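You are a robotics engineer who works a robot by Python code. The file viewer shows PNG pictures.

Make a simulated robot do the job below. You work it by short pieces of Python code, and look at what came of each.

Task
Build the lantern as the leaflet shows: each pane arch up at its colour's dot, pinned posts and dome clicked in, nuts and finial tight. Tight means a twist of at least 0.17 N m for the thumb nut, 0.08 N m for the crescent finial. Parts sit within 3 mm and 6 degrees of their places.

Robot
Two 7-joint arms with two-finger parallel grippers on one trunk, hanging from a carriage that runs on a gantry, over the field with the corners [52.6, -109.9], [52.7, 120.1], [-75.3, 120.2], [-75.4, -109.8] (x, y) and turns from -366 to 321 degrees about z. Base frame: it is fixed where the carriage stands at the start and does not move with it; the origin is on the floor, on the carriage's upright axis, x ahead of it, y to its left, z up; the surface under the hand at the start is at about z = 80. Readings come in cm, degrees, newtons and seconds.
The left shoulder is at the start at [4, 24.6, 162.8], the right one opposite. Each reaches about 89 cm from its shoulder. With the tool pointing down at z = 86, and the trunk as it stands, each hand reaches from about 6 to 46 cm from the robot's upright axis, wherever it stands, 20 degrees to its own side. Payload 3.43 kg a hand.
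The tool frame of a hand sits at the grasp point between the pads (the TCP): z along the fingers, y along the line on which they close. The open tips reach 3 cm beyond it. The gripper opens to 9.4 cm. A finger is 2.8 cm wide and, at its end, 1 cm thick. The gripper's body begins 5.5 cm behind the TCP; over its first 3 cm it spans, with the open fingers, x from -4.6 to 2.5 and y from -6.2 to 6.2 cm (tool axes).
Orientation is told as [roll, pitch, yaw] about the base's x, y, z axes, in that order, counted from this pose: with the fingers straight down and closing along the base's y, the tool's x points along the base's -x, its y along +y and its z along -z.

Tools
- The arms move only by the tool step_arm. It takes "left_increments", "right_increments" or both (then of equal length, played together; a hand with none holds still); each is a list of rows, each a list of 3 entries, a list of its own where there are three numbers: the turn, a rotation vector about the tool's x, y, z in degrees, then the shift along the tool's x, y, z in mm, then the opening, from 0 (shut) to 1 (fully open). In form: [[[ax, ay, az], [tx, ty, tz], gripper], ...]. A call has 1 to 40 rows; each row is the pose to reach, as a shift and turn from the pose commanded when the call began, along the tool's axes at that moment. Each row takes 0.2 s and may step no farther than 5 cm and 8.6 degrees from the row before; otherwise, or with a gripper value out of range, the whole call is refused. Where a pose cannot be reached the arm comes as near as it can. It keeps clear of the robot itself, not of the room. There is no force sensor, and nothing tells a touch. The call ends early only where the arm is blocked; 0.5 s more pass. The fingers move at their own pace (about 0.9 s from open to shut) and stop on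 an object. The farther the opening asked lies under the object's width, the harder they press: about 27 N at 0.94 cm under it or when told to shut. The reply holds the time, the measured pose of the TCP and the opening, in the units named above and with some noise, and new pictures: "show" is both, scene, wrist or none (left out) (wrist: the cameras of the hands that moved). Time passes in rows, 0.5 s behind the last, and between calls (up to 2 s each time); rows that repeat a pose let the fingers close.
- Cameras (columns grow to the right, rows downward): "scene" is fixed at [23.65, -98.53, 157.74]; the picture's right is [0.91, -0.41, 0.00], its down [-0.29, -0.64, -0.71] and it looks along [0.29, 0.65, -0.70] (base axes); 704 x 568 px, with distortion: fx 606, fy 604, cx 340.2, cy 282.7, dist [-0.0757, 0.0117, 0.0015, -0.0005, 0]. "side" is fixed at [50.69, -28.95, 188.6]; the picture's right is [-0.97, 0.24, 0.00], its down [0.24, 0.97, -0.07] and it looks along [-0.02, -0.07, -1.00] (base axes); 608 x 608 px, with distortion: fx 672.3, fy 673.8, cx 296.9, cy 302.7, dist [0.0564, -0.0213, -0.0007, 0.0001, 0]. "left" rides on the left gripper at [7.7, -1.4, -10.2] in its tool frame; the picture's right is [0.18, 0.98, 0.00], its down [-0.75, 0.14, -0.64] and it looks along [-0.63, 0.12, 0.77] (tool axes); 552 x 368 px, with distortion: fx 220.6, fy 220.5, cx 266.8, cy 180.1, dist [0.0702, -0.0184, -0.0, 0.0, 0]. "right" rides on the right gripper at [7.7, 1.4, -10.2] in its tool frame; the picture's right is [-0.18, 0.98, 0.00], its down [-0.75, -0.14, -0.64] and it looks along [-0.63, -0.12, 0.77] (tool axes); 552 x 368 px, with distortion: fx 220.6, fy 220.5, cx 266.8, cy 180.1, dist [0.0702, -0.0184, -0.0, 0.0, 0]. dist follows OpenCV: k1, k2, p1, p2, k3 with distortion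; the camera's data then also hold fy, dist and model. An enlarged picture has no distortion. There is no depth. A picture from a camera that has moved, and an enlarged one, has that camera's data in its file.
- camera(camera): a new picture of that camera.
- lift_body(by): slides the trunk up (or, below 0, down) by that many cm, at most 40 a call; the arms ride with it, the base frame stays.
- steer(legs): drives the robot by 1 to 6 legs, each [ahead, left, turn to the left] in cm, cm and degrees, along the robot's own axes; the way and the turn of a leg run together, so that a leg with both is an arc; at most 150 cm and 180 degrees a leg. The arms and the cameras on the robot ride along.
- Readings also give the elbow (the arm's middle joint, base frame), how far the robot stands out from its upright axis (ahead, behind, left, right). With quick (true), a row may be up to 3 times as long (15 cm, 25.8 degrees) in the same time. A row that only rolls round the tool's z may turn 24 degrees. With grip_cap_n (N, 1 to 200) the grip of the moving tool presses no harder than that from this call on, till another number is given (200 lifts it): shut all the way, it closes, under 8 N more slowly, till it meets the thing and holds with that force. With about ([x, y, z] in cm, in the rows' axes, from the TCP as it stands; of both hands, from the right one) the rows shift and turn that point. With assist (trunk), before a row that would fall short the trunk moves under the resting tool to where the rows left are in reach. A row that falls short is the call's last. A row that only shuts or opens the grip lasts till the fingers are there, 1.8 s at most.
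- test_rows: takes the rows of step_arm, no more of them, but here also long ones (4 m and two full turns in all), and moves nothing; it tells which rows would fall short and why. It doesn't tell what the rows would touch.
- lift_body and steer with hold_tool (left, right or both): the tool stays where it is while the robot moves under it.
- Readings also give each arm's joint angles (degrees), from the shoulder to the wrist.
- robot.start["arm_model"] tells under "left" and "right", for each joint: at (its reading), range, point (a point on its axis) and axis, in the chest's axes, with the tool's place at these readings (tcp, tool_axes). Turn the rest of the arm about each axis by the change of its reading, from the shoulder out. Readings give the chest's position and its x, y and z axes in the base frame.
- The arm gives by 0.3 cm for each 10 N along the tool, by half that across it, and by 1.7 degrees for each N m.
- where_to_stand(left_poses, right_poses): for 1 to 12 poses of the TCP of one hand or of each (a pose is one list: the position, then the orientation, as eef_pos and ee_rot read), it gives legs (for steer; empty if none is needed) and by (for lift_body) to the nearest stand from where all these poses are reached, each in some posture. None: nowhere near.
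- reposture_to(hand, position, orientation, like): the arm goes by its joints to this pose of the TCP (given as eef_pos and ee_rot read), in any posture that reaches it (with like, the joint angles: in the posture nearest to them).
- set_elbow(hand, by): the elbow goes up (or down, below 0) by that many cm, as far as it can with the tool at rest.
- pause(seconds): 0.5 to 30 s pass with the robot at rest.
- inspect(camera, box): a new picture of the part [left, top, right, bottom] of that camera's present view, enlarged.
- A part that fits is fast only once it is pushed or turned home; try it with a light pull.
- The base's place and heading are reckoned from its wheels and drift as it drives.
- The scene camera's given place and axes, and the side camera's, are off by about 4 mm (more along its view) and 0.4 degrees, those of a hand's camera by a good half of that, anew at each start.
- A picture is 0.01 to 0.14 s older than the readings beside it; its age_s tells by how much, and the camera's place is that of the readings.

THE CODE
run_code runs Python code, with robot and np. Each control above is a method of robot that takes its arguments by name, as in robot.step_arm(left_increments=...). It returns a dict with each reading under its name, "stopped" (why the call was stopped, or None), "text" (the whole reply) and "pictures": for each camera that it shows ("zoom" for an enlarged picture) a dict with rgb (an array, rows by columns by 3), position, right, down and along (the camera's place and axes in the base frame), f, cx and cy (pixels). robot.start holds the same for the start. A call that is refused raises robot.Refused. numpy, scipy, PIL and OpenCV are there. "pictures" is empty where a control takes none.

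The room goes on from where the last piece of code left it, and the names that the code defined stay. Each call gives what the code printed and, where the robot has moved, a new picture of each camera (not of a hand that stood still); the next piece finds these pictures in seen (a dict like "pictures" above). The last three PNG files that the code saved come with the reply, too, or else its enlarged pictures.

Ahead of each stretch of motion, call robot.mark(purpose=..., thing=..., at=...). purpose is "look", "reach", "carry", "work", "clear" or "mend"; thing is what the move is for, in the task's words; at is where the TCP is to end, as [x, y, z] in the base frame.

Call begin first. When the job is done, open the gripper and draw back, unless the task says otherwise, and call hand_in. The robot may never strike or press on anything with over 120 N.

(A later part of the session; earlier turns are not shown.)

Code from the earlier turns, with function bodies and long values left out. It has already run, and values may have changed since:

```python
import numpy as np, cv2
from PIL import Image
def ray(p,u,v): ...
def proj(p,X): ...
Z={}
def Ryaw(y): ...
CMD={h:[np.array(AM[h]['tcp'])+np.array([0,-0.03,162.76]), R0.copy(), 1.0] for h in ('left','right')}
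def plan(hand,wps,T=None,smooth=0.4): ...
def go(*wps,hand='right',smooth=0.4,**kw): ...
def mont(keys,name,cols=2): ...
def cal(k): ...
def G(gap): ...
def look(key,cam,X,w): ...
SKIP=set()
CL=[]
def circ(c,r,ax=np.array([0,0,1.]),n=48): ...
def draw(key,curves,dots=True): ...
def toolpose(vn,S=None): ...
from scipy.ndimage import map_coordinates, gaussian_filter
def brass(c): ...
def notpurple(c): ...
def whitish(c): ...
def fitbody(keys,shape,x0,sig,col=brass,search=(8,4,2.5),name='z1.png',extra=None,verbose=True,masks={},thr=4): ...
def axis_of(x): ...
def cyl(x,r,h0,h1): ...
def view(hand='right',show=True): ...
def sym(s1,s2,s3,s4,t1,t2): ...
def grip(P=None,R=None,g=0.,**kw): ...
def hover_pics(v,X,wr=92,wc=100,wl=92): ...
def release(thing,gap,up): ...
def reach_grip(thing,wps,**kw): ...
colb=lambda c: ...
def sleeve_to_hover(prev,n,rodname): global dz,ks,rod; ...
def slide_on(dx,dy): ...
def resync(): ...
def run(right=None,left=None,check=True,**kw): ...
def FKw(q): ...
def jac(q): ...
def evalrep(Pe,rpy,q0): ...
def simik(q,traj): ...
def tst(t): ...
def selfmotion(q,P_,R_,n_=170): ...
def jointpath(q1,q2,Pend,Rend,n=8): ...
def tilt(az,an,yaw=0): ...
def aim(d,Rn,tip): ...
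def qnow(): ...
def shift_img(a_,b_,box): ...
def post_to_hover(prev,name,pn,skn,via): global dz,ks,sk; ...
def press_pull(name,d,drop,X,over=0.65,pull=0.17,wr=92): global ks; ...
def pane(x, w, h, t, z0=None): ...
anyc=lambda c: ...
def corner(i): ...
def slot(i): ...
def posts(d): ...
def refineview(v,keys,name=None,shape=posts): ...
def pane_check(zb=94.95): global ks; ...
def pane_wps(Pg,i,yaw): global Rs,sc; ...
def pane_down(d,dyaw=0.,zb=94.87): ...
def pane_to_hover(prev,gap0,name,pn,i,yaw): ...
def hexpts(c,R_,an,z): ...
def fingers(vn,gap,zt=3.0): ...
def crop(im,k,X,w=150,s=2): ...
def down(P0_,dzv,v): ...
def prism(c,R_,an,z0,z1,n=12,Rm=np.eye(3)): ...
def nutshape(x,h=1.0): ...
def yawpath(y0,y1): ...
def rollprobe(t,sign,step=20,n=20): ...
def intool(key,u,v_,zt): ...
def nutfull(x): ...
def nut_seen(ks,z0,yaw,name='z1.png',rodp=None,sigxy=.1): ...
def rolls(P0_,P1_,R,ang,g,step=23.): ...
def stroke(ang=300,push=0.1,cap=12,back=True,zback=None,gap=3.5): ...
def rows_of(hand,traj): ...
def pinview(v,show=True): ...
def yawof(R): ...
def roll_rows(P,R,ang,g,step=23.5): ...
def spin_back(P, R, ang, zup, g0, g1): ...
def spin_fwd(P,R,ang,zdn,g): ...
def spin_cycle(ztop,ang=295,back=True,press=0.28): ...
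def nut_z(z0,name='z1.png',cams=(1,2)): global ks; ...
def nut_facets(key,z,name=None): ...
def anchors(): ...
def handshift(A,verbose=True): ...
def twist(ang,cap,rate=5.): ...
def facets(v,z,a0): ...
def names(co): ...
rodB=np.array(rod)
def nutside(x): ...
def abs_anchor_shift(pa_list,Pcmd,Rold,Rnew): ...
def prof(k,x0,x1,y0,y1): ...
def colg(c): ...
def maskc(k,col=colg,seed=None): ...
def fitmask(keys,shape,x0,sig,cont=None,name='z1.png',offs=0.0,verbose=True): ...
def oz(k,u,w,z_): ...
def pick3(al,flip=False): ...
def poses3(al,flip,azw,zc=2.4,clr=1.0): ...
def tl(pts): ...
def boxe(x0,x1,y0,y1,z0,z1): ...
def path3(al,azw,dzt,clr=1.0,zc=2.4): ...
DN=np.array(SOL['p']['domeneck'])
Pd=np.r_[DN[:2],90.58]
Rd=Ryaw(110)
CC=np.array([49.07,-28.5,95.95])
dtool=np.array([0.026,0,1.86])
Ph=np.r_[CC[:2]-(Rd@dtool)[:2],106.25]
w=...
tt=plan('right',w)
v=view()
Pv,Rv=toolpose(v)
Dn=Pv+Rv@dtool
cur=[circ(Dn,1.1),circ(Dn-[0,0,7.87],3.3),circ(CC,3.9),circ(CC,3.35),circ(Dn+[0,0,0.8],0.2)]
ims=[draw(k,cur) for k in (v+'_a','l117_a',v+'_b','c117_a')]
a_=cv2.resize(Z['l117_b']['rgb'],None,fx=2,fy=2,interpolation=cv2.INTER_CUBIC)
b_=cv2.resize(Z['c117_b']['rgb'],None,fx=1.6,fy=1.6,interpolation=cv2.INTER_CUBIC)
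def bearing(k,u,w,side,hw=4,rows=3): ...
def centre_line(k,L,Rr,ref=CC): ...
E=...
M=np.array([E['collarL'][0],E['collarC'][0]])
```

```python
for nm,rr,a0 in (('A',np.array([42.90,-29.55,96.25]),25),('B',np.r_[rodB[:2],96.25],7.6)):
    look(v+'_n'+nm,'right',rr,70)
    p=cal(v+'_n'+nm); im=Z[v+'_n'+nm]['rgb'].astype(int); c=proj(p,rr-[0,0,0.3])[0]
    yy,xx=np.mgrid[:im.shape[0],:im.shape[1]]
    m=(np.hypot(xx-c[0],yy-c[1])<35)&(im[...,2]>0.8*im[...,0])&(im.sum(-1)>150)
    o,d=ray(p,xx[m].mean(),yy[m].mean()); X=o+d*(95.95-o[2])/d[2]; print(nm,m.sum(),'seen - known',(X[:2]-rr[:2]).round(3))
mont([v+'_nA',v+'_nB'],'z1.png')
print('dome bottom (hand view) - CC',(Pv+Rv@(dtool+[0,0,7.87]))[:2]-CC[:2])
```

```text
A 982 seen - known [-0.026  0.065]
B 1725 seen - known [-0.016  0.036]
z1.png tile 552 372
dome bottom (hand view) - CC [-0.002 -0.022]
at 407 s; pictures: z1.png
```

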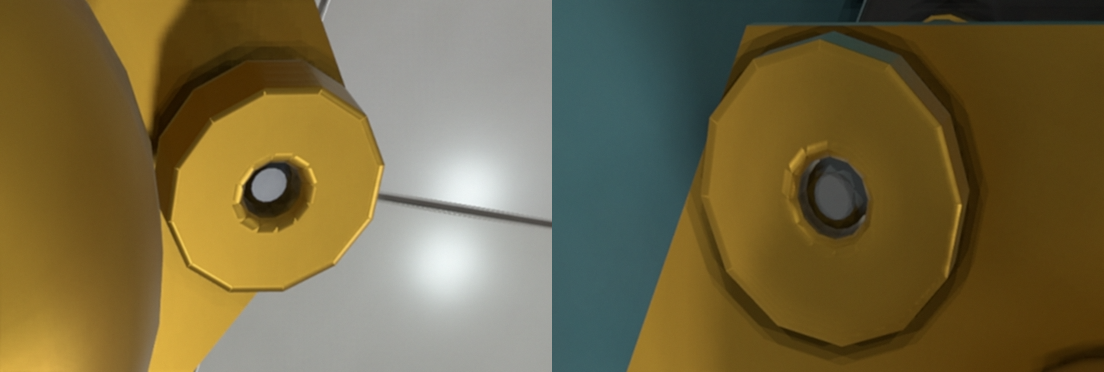

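```python
P=CMD['right'][0]+np.array([-0.03,0.12,0]); Ps=P-[0,0,1.29]
robot.mark(purpose='work',thing='dome',at=Ps.round(2).tolist())
r=go(dict(P=P+[0,0,-0.2],t=0.3),dict(P=Ps,v=2),dict(P=Ps-[0,0,0.7],v=1.2)); v=view(); SKIP.add(CL[-1][0]); z1=CL[-1][3][2]
print('z',round(z1,2),'expected',round(Ps[2],2))
look(v+'_a','right',Dn-[0,0,1.3],92); look('l118_b','left',CC+[0,0,0.8],56); look('c118_b','scene',CC+[0,0,0.8],62)
mont([v+'_a','l118_b','c118_b'],'z1.png')
```

```text
t=409.3 right pos [ 49.07 -28.36 104.99] rot [0.0, 0.0, 110.1] gap 2.07 | meas-cmd [ 0.04 -0.    0.73] [0.  0.  0.1] | q [68.9, 33.9, -113.4, 124.1, -69.5, -33.9, 67.8] chest [23.97, -13.94, 152.33] stopped None
r118 read-cmd [ 0.   -0.03  0.67] [-0.08  0.02  0.04]
z 104.93 expected 104.96
z1.png tile 704 570
at 409 s; pictures: scene, right, side, z1.png
```

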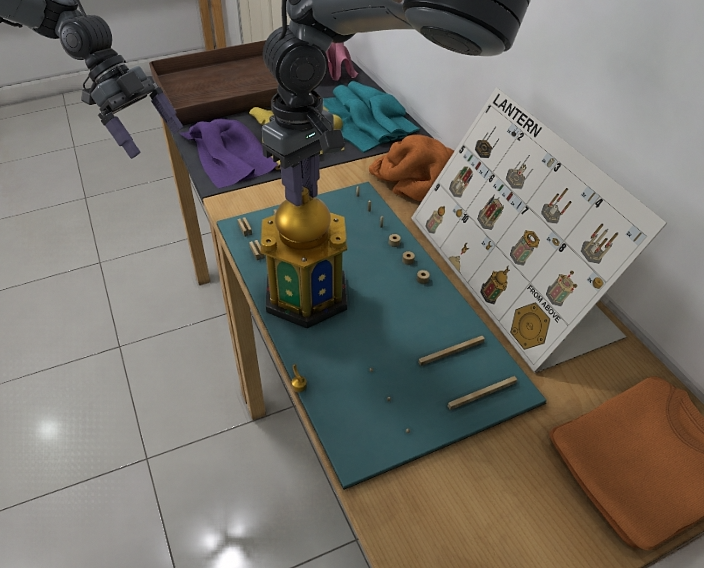

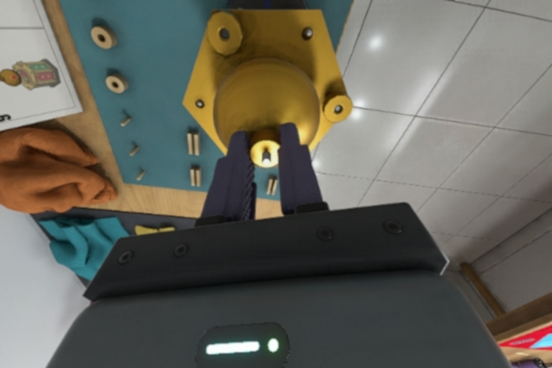

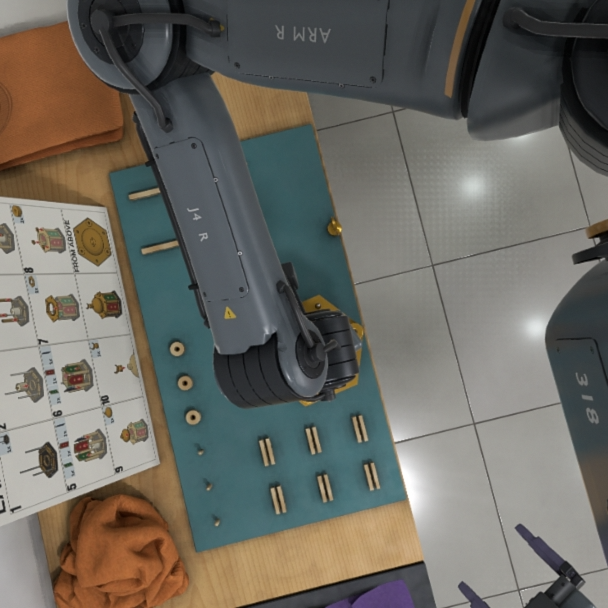

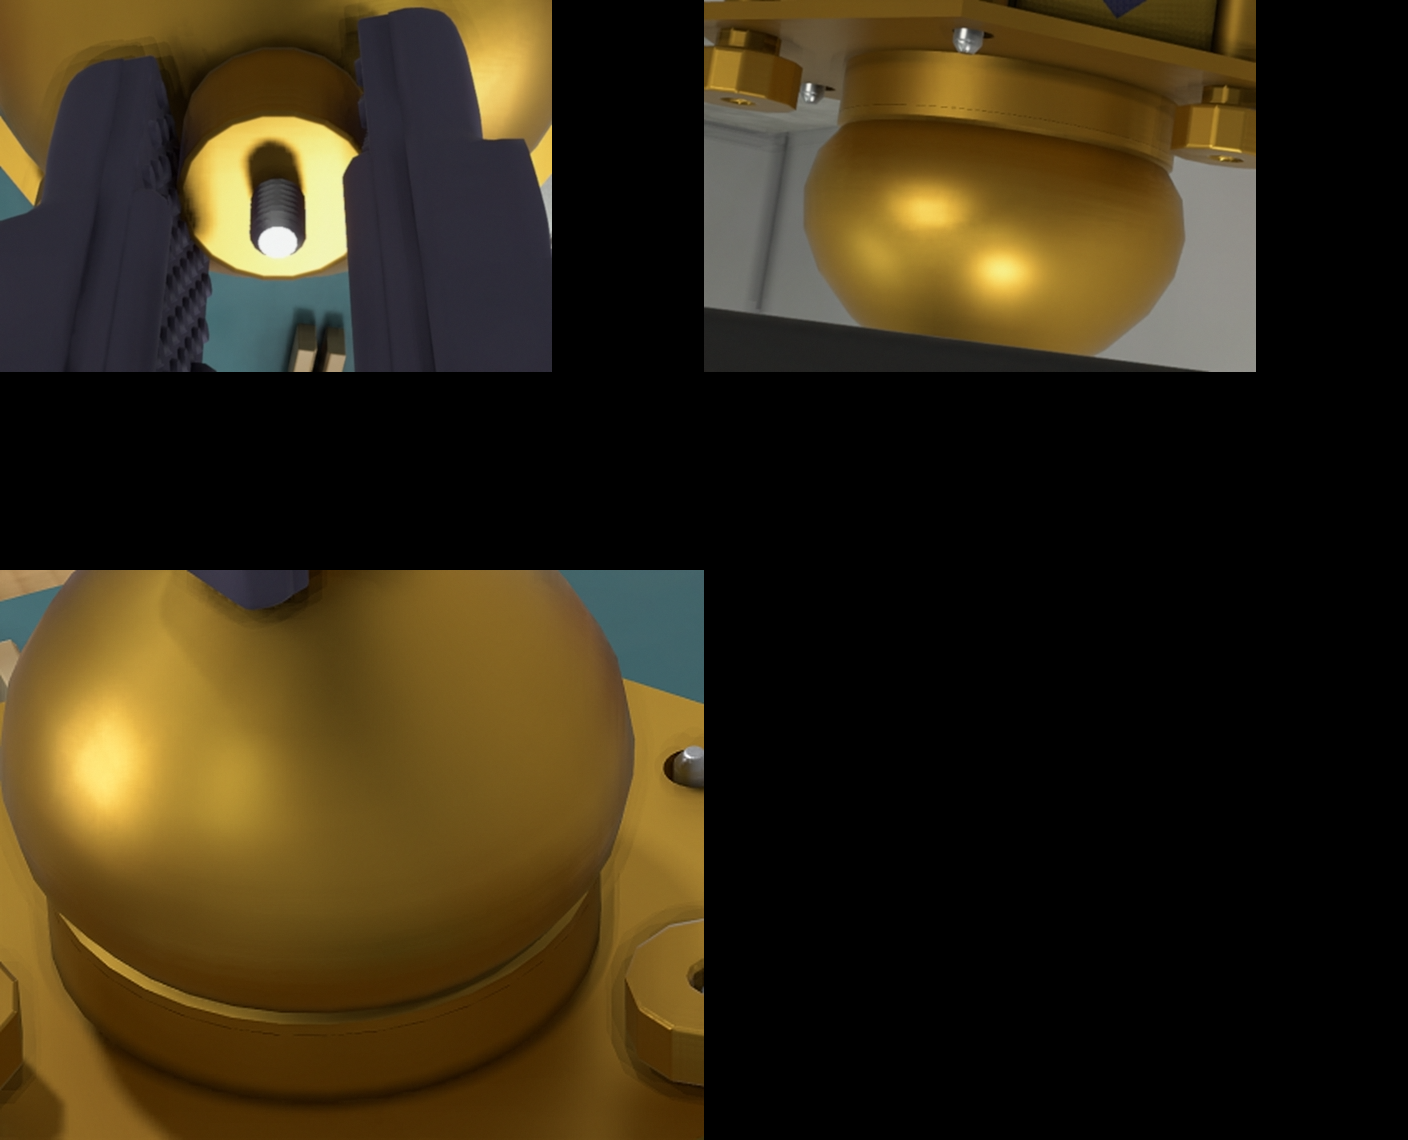

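```python
r=go(dict(P=np.r_[Ps[:2],104.95+0.24],v=2)); v=view(); SKIP.add(CL[-1][0]); print('rise',round(CL[-1][3][2]-z1,2))
look(v+'_a','right',Dn-[0,0,1.3],92); look('l119_b','left',CC+[0,0,0.8],56); look('c119_b','scene',CC+[0,0,0.8],62)
print('dome shift in left cam',shift_img('l118_b','l119_b',[80,140,500,300]),'plate',shift_img('l118_b','l119_b',[0,0,300,110]))
print('in hand',shift_img('r118_a',v+'_a',[190,60,350,280]))
mont([v+'_a','l119_b','c119_b'],'z1.png')
```

```text
t=410.5 right pos [ 49.06 -28.36 104.99] rot [0.0, 0.1, 110.1] gap 2.07 | meas-cmd [ 0.03 -0.   -0.2 ] [-0.09 -0.03  0.1 ] | q [68.9, 34.0, -113.3, 124.3, -69.6, -33.9, 67.8] chest [23.95, -13.88, 152.29] stopped None
r119 read-cmd [-0.01 -0.03 -0.26] [-0.13 -0.02  0.03]
rise -0.0
dome shift in left cam [-1.07  0.51] plate [-5.2  -1.18]
in hand [-0.32  0.78]
z1.png tile 704 570
at 411 s; pictures: scene, side, z1.png
```

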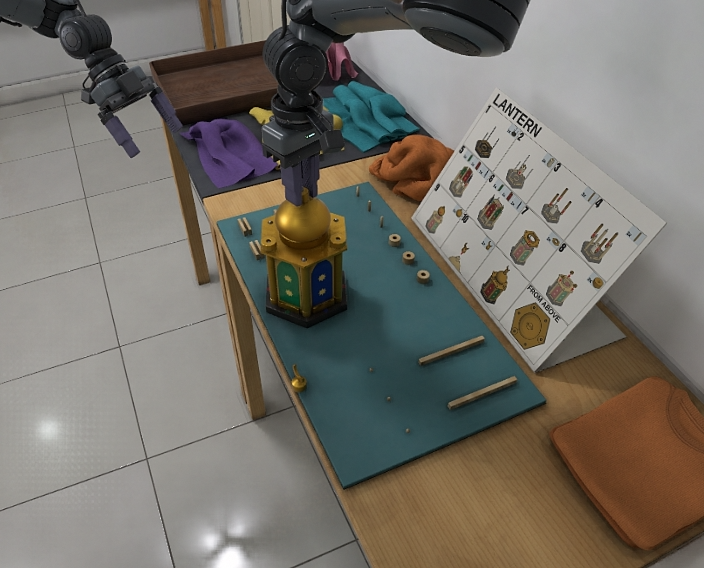

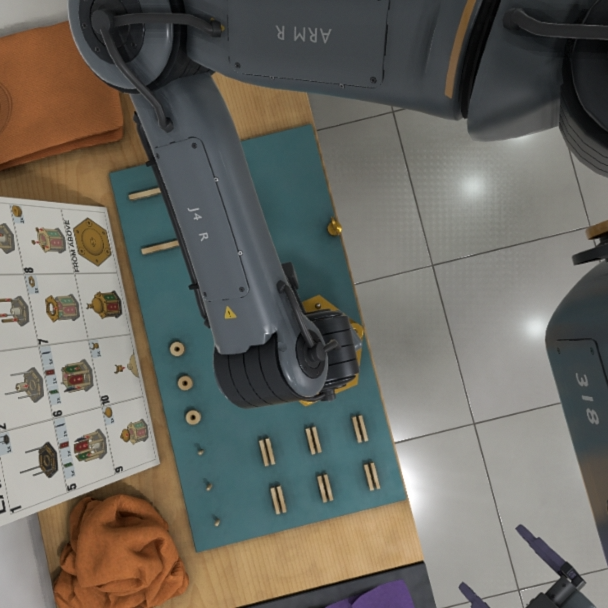

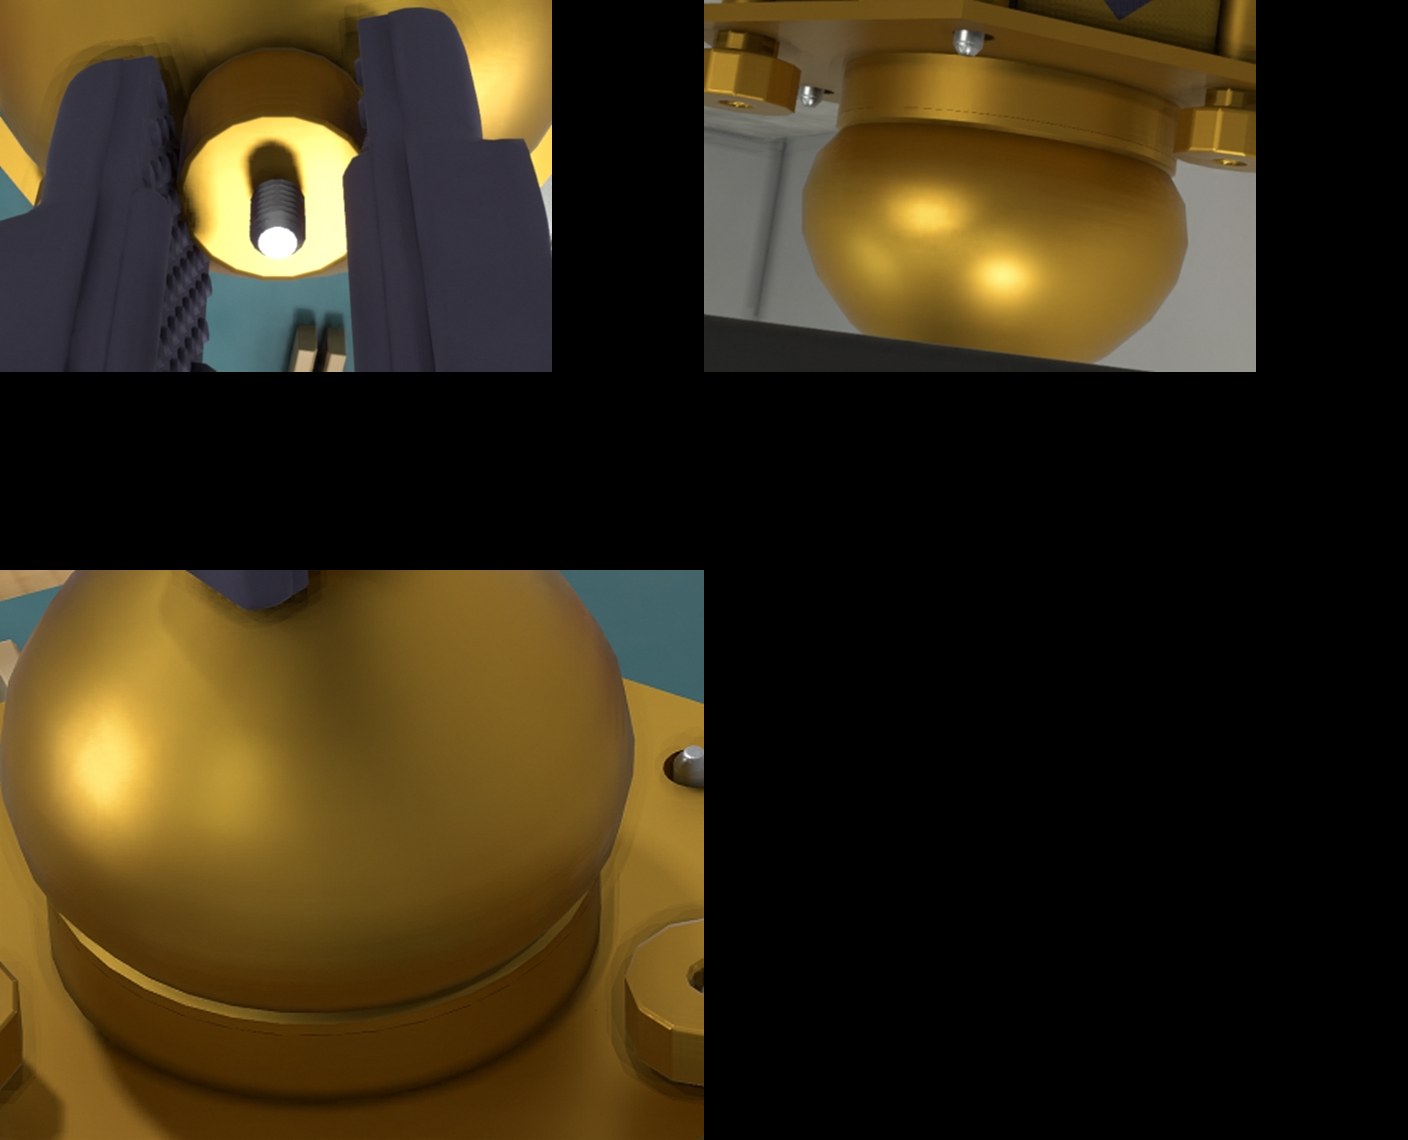

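```python
Pv,Rv=toolpose(v); STUD=Pv+Rv@(dtool-[0,0,0.8]); print('stud tip by hand',STUD, CMD['right'][0])
look('c119_fi','scene',[40.1,-45.5,83],56); look('s119_fi','side',[40.1,-45.5,83],50); look(v+'_fi','right',[40.1,-45.5,83],60)
look('l119_fi','left',[40.1,-45.5,83],40)
mont(['c119_fi','s119_fi','r94_fi','r93_fi',v+'_fi','l119_fi'],'z1.png')
```

```text
stud tip by hand [ 49.031 -28.41  103.869] [ 49.031 -28.356 105.19 ]
z1.png tile 704 608
at 411 s; pictures: z1.png
```

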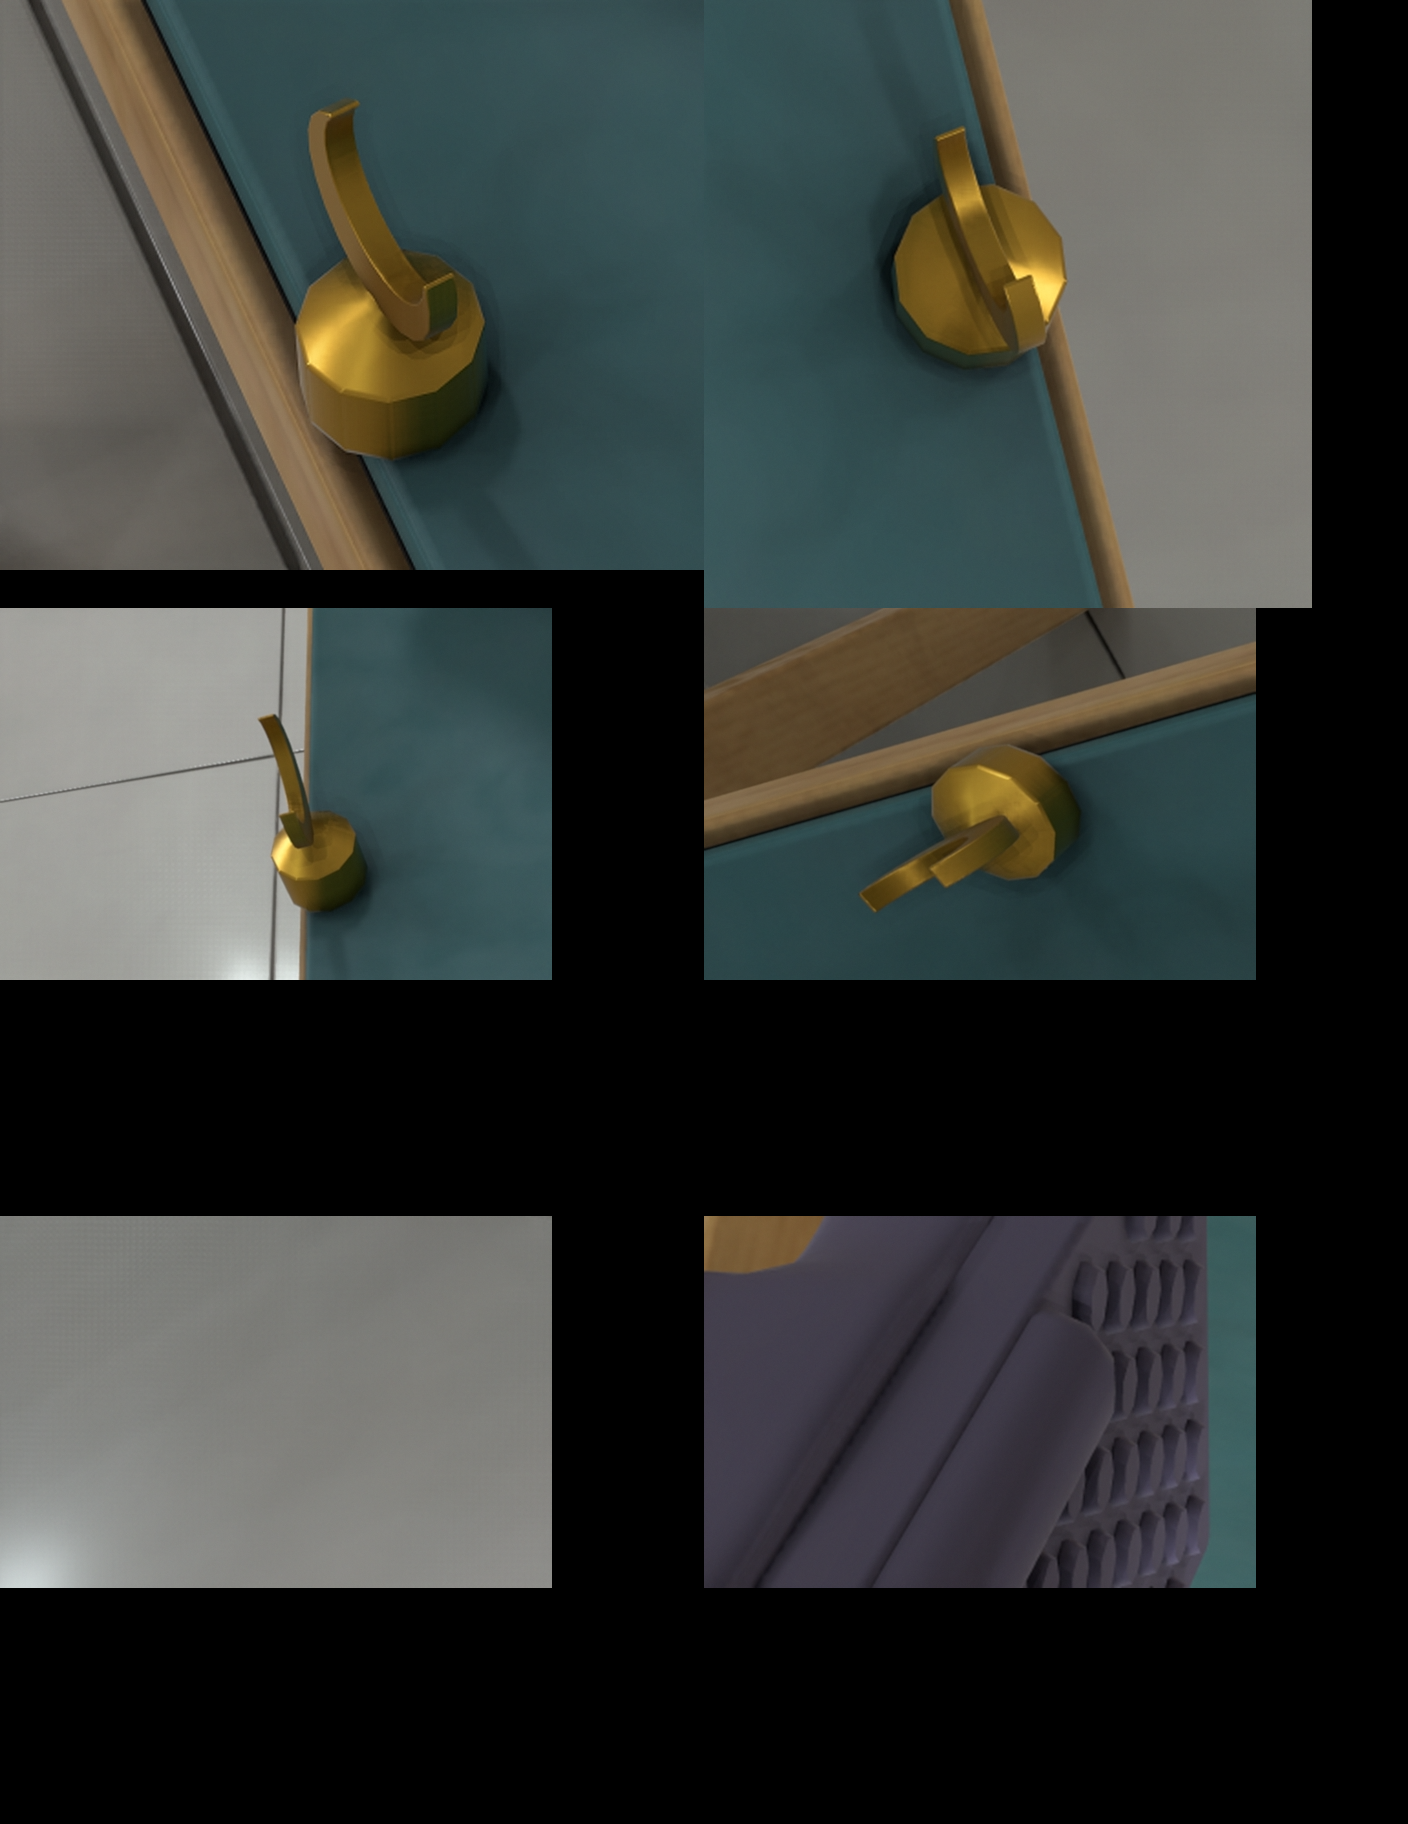

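```python
def tri2(obs):
    A_=np.zeros((3,3)); b_=np.zeros(3)
    for k,u,w in obs:
        o,d=ray(cal(k),u,w); d=d/np.linalg.norm(d); M_=np.eye(3)-np.outer(d,d); A_+=M_; b_+=M_@o
    X=np.linalg.solve(A_,b_); print(X.round(2),[(proj(cal(k),X)[0]-[u,w]).round(1).tolist() for k,u,w in obs]); return X
T1=tri2([('c119_fi',344,107),('s119_fi',314.5,280),('r94_fi',267,108.5),('r93_fi',234,269)])
T2=tri2([('c119_fi',438.5,279.5),('s119_fi',246.5,133),('r94_fi',288,206),('r93_fi',164,294)])
print('crescent azimuth',np.degrees(np.arctan2(*(T1-T2)[1::-1])))
foot=lambda x:[prism(np.r_[x[:2],x[2]],x[4],x[3],0,x[5])]
kf=['c119_fi','s119_fi','r94_fi','r93_fi']
for a0 in (0,15):
    xf=fitbody(kf,foot,[40.0,-45.6,80.85,a0,1.1,1.2],[.3,.3,.2,10,.1,.3],col=colg,search=(25,12,6,3),name='z1.png' if a0==0 else 'z2.png')
```

```text
[ 40.67 -45.55  85.33] [[0.2, 1.1], [-0.3, 1.1], [-1.2, 0.1], [0.8, 1.2]]
[ 40.97 -47.75  84.5 ] [[0.1, 1.4], [0.3, 0.3], [-0.7, -0.3], [1.0, 1.1]]
crescent azimuth 97.69398354048815
fit [ 40.168 -45.886  80.991  60.363   0.89    0.884] delta [ 0.168 -0.286  0.141 60.363 -0.21  -0.316] inl {'c119_fi': 14, 's119_fi': 8, 'r94_fi': 10, 'r93_fi': 4}
fit [ 40.173 -45.974  80.755   4.044   0.884   1.174] delta [  0.173  -0.374  -0.095 -10.956  -0.216  -0.026] inl {'c119_fi': 14, 's119_fi': 5, 'r94_fi': 5, 'r93_fi': 5}
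at 411 s; pictures: z1.png, z2.png
```

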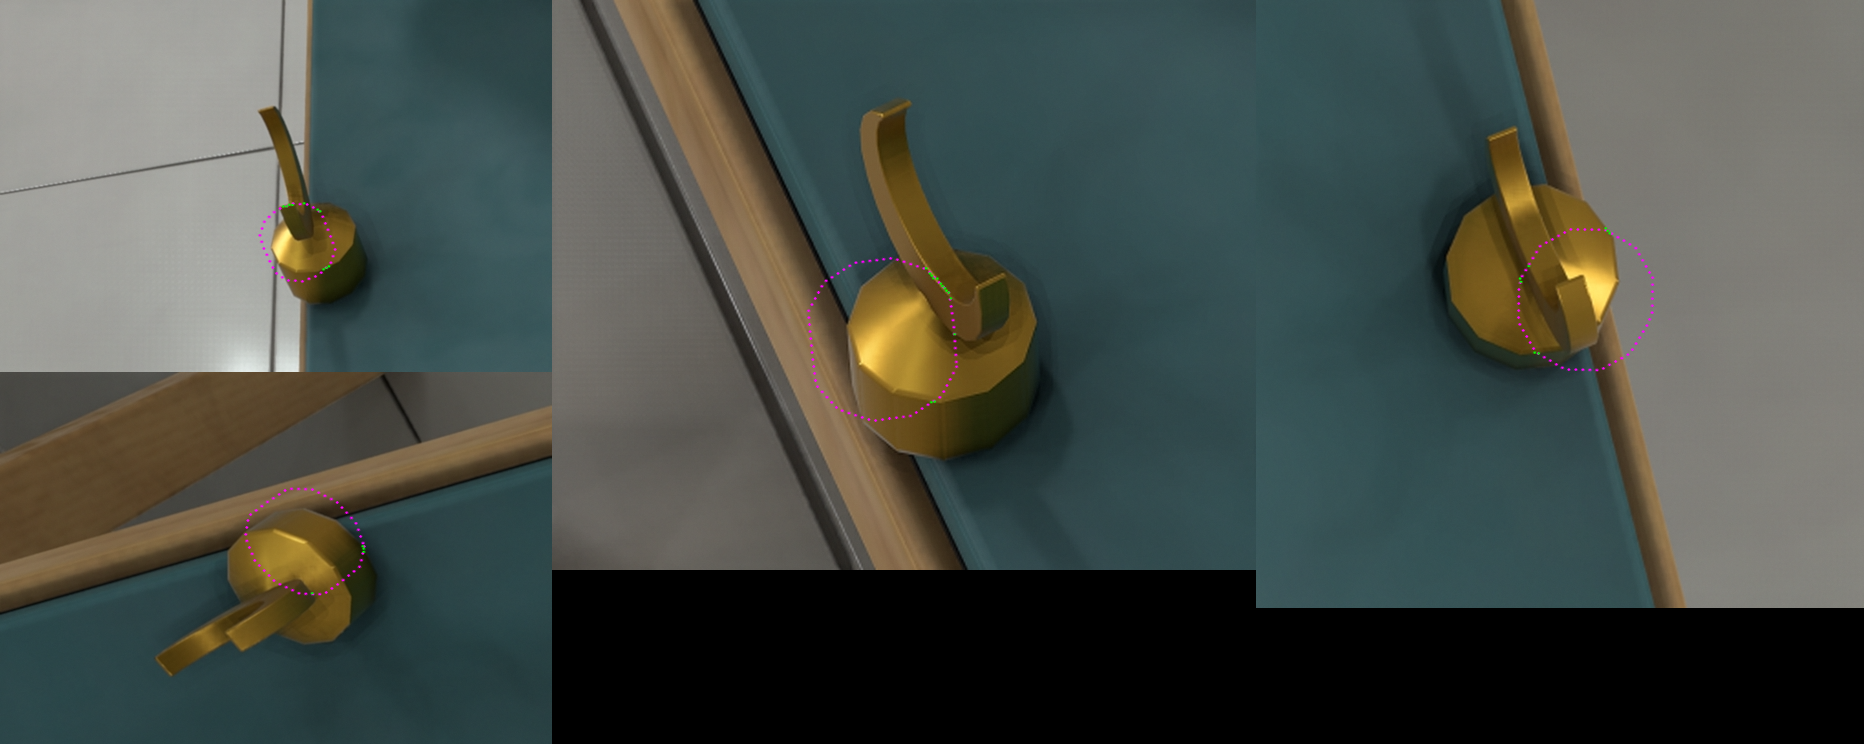

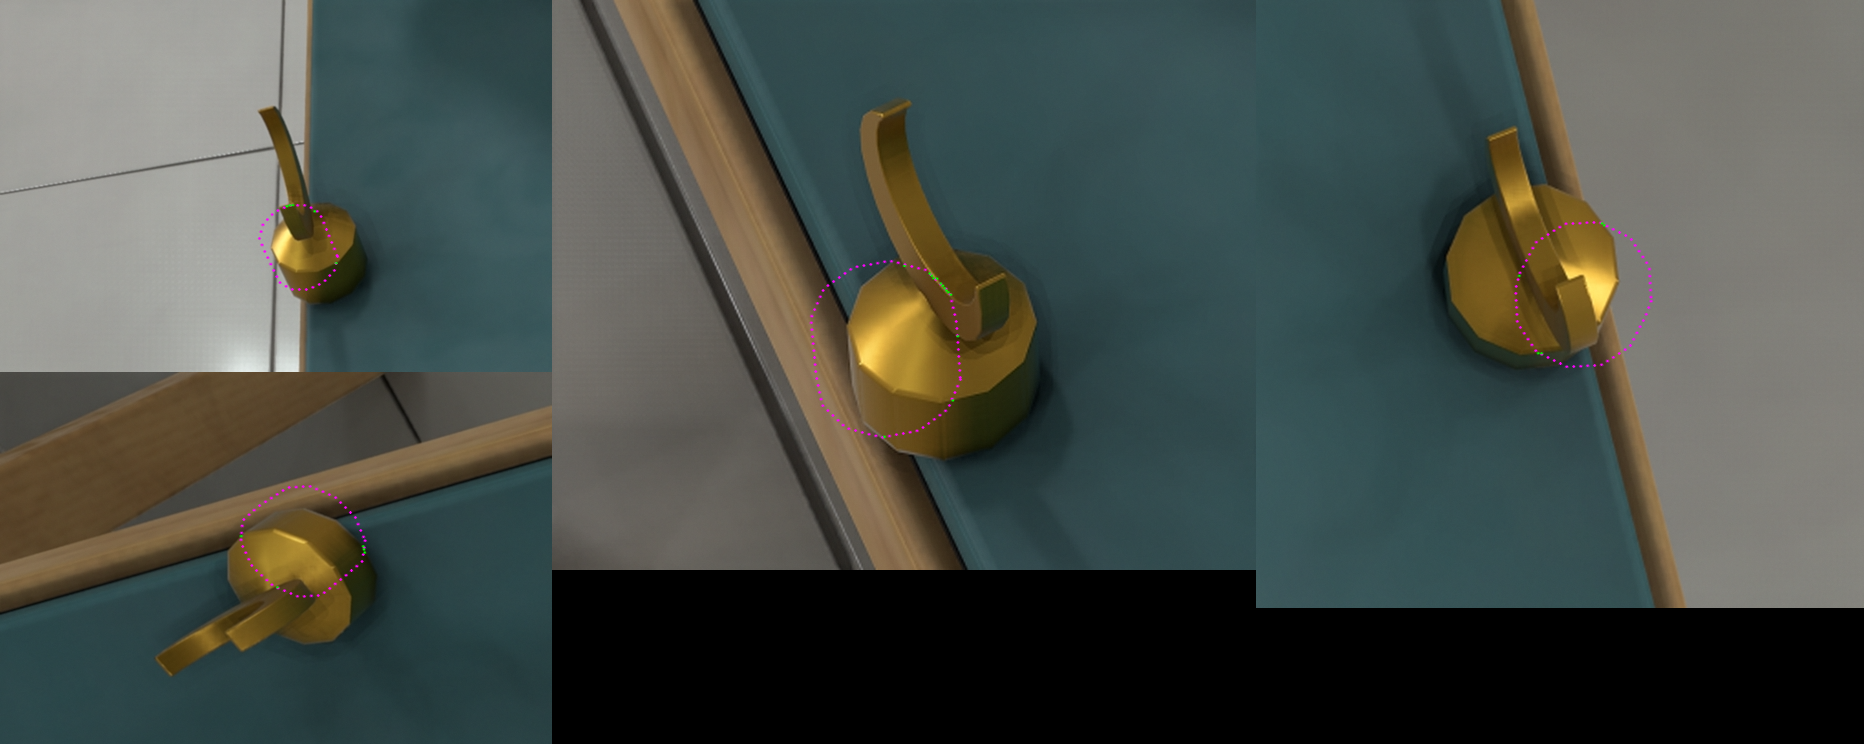

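```python
for a0 in (7,22):
    xf=fitbody(kf,foot,[40.76,-46.2,80.85,a0,1.1,1.2],[.3,.3,.2,10,.1,.3],col=colg,search=(16,8,5,3),name='z1.png' if a0==7 else 'z2.png')
```

```text
fit [ 40.778 -46.37   80.822   7.203   1.115   1.208] delta [ 0.018 -0.17  -0.028  0.203  0.015  0.008] inl {'c119_fi': 61, 's119_fi': 70, 'r94_fi': 17, 'r93_fi': 44}
fit [ 40.778 -46.371  80.823  37.132   1.114   1.208] delta [ 0.018 -0.171 -0.027 15.132  0.014  0.008] inl {'c119_fi': 61, 's119_fi': 67, 'r94_fi': 17, 'r93_fi': 42}
at 411 s; pictures: z1.png, z2.png
```

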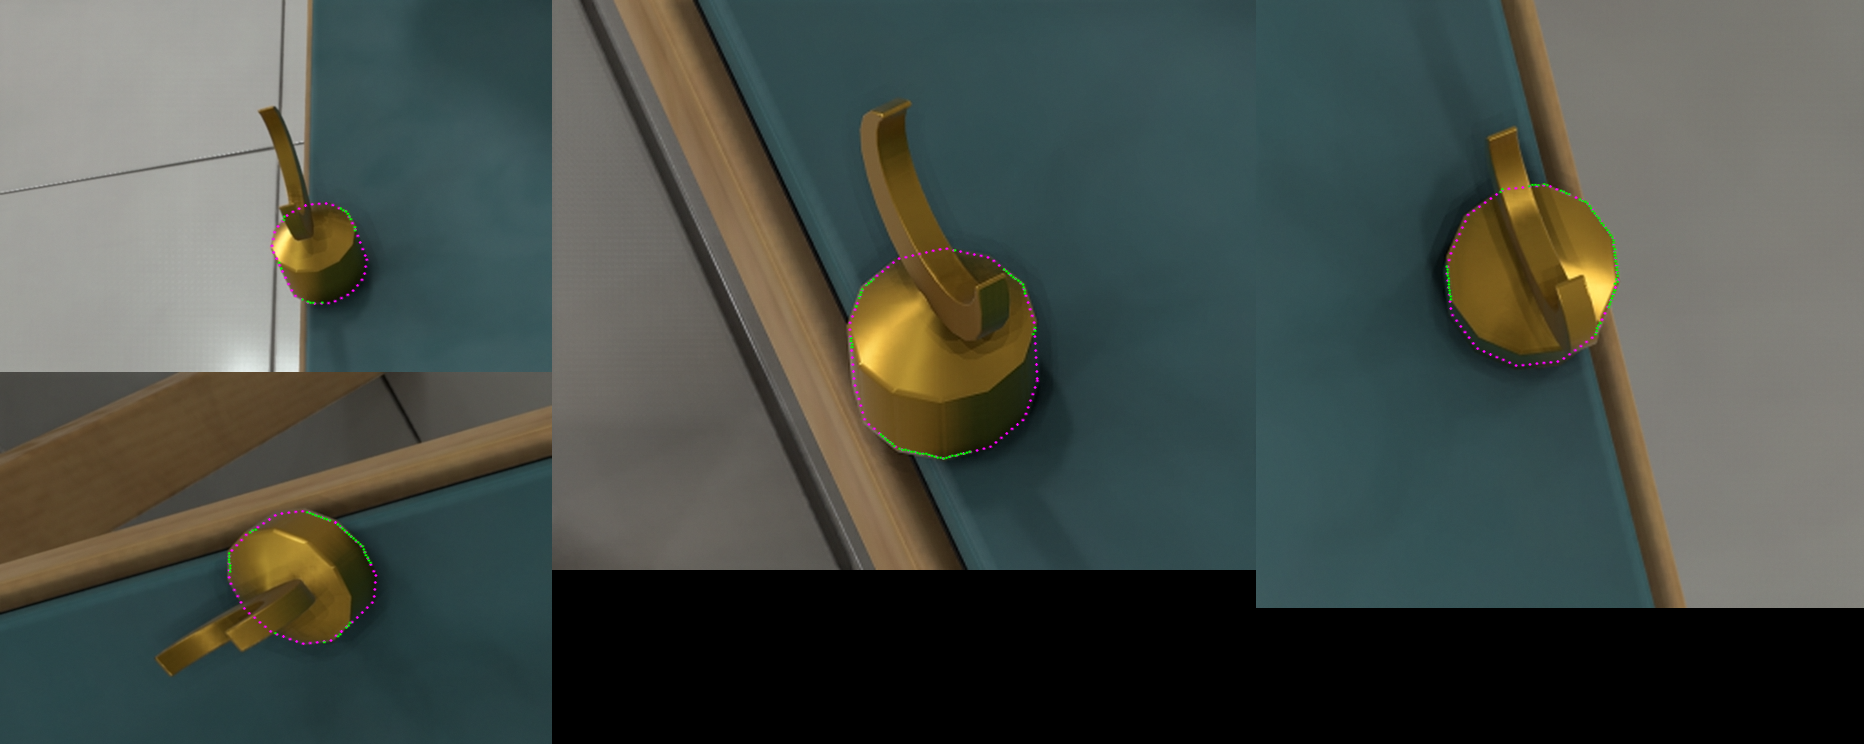

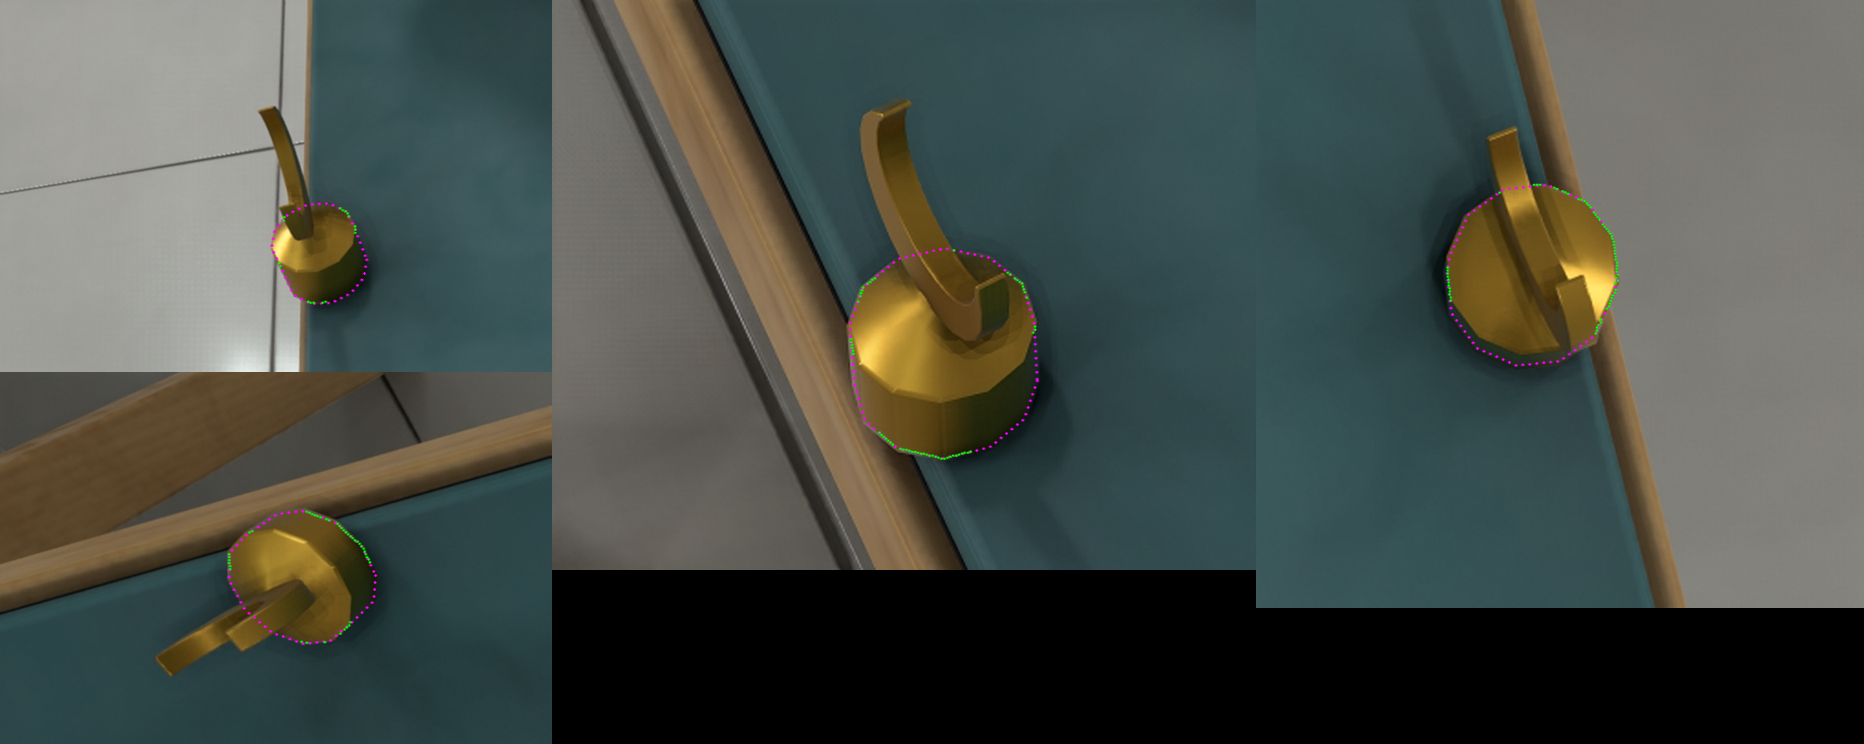

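```python
FI=np.array([40.78,-46.37,80.82])
P,R,g=CMD['right']; P_dome=P.copy()
Pf=np.r_[FI[:2],84.05]; Rfi=Ryaw(292.7)
sv_=list(CMD['right']); CMD['right']=[P,R,G(4.2)]
w=[dict(P=P+[0,0,2.8],v=10),dict(P=[44.5,-39,106],R=Ryaw(190)),dict(P=Pf+[0,0,11],R=Ryaw(275)),dict(P=Pf+[0,0,5.5],R=Rfi,v=15),dict(P=Pf+[0,0,1.0],v=7)]
tt=plan('right',w); CMD['right']=list(tt[-1])
t2=plan('right',[dict(P=Pf,v=4),dict(P=Pf+[0,0,5],v=10),dict(P=[43,-41,108],R=Ryaw(315)),dict(P=[49.03,-28.4,109],R=Ryaw(345)),dict(P=[49.03,-28.4,106.8])])
t3=roll_rows(t2[-1][0],t2[-1][1],345,0.)
CMD['right']=sv_
print(len(tt),tst(tt),tst(tt+t2),tst(tt[::3]+t2[::3]+[t2[-1]]+t3))
print(simik(qnow(),tt+t2+t3)[[len(tt)-1,len(tt+t2)-1,-1]].round(0))
r=release('dome',4.2,2.8)
robot.mark(purpose='reach',thing='crescent finial',at=Pf.round(2).tolist())
r=run(right=tt)
v=view()
look(v+'_a','right',FI+[0,0,1.5],100); look('c120_a','scene',FI+[0,0,1.5],70)
look('c120_st','scene',STUD-[0,0,0.6],50); look('s120_st','side',STUD,90)
xf2=fitbody([v+'_a'],lambda x:[prism(np.r_[x[:2],80.82],1.115,x[2],0,1.21)],[*FI[:2],7.2],[.3,.3,5],col=colg,search=(14,7,3))
Pv,Rv=toolpose(v); print('foot - TCP',(xf2[:2]-Pv[:2]).round(2),Pv.round(2))
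mont(['c120_a','c120_st','s120_st'],'z2.png')
```

```text
29 every row is in reach every row is in reach right hand would fall short: row 31 (row 31: joint 5, 7 at its end (1 is at the shoulder); short by 0.2 cm and 4.0 degrees; another posture of the arm reaches the last pose; with assist the robot looks for a place from which the rows are in reach)
[[  56.   46. -145.   98.  -10.  -31. -162.]
 [  88.   24. -134.  128.  -53.  -27. -159.]
 [  64.   36. -104.  127.  -78.  -35.  179.]]
t=411.5 right pos [ 49.06 -28.31 105.21] rot [0.0, 0.0, 110.1] gap 4.16 | meas-cmd [0.03 0.05 0.02] [0.  0.  0.1] | q [69.2, 34.0, -113.1, 124.6, -70.0, -33.7, 68.3] chest [23.96, -13.9, 152.32] stopped None
t=417.6 right pos [ 40.75 -46.33  85.13] rot [-0.1, 0.1, -67.0] gap 4.16 | meas-cmd [-0.03  0.04  0.08] [0.05 0.13 0.3 ] | q [46.7, 52.5, -129.5, 97.9, -14.8, -32.2, -171.3] chest [24.04, -13.99, 152.36] stopped None
r120 read-cmd [-0.  -0.   0.1] [0.07 0.11 0.18]
fit [ 40.701 -46.312   8.195] delta [-0.079  0.058  0.995] inl {'r120_a': 62}
foot - TCP [-0.08  0.06] [ 40.78 -46.37  85.1 ]
z2.png tile 704 608
at 418 s; pictures: scene, right, side, z1.png, z2.png
```

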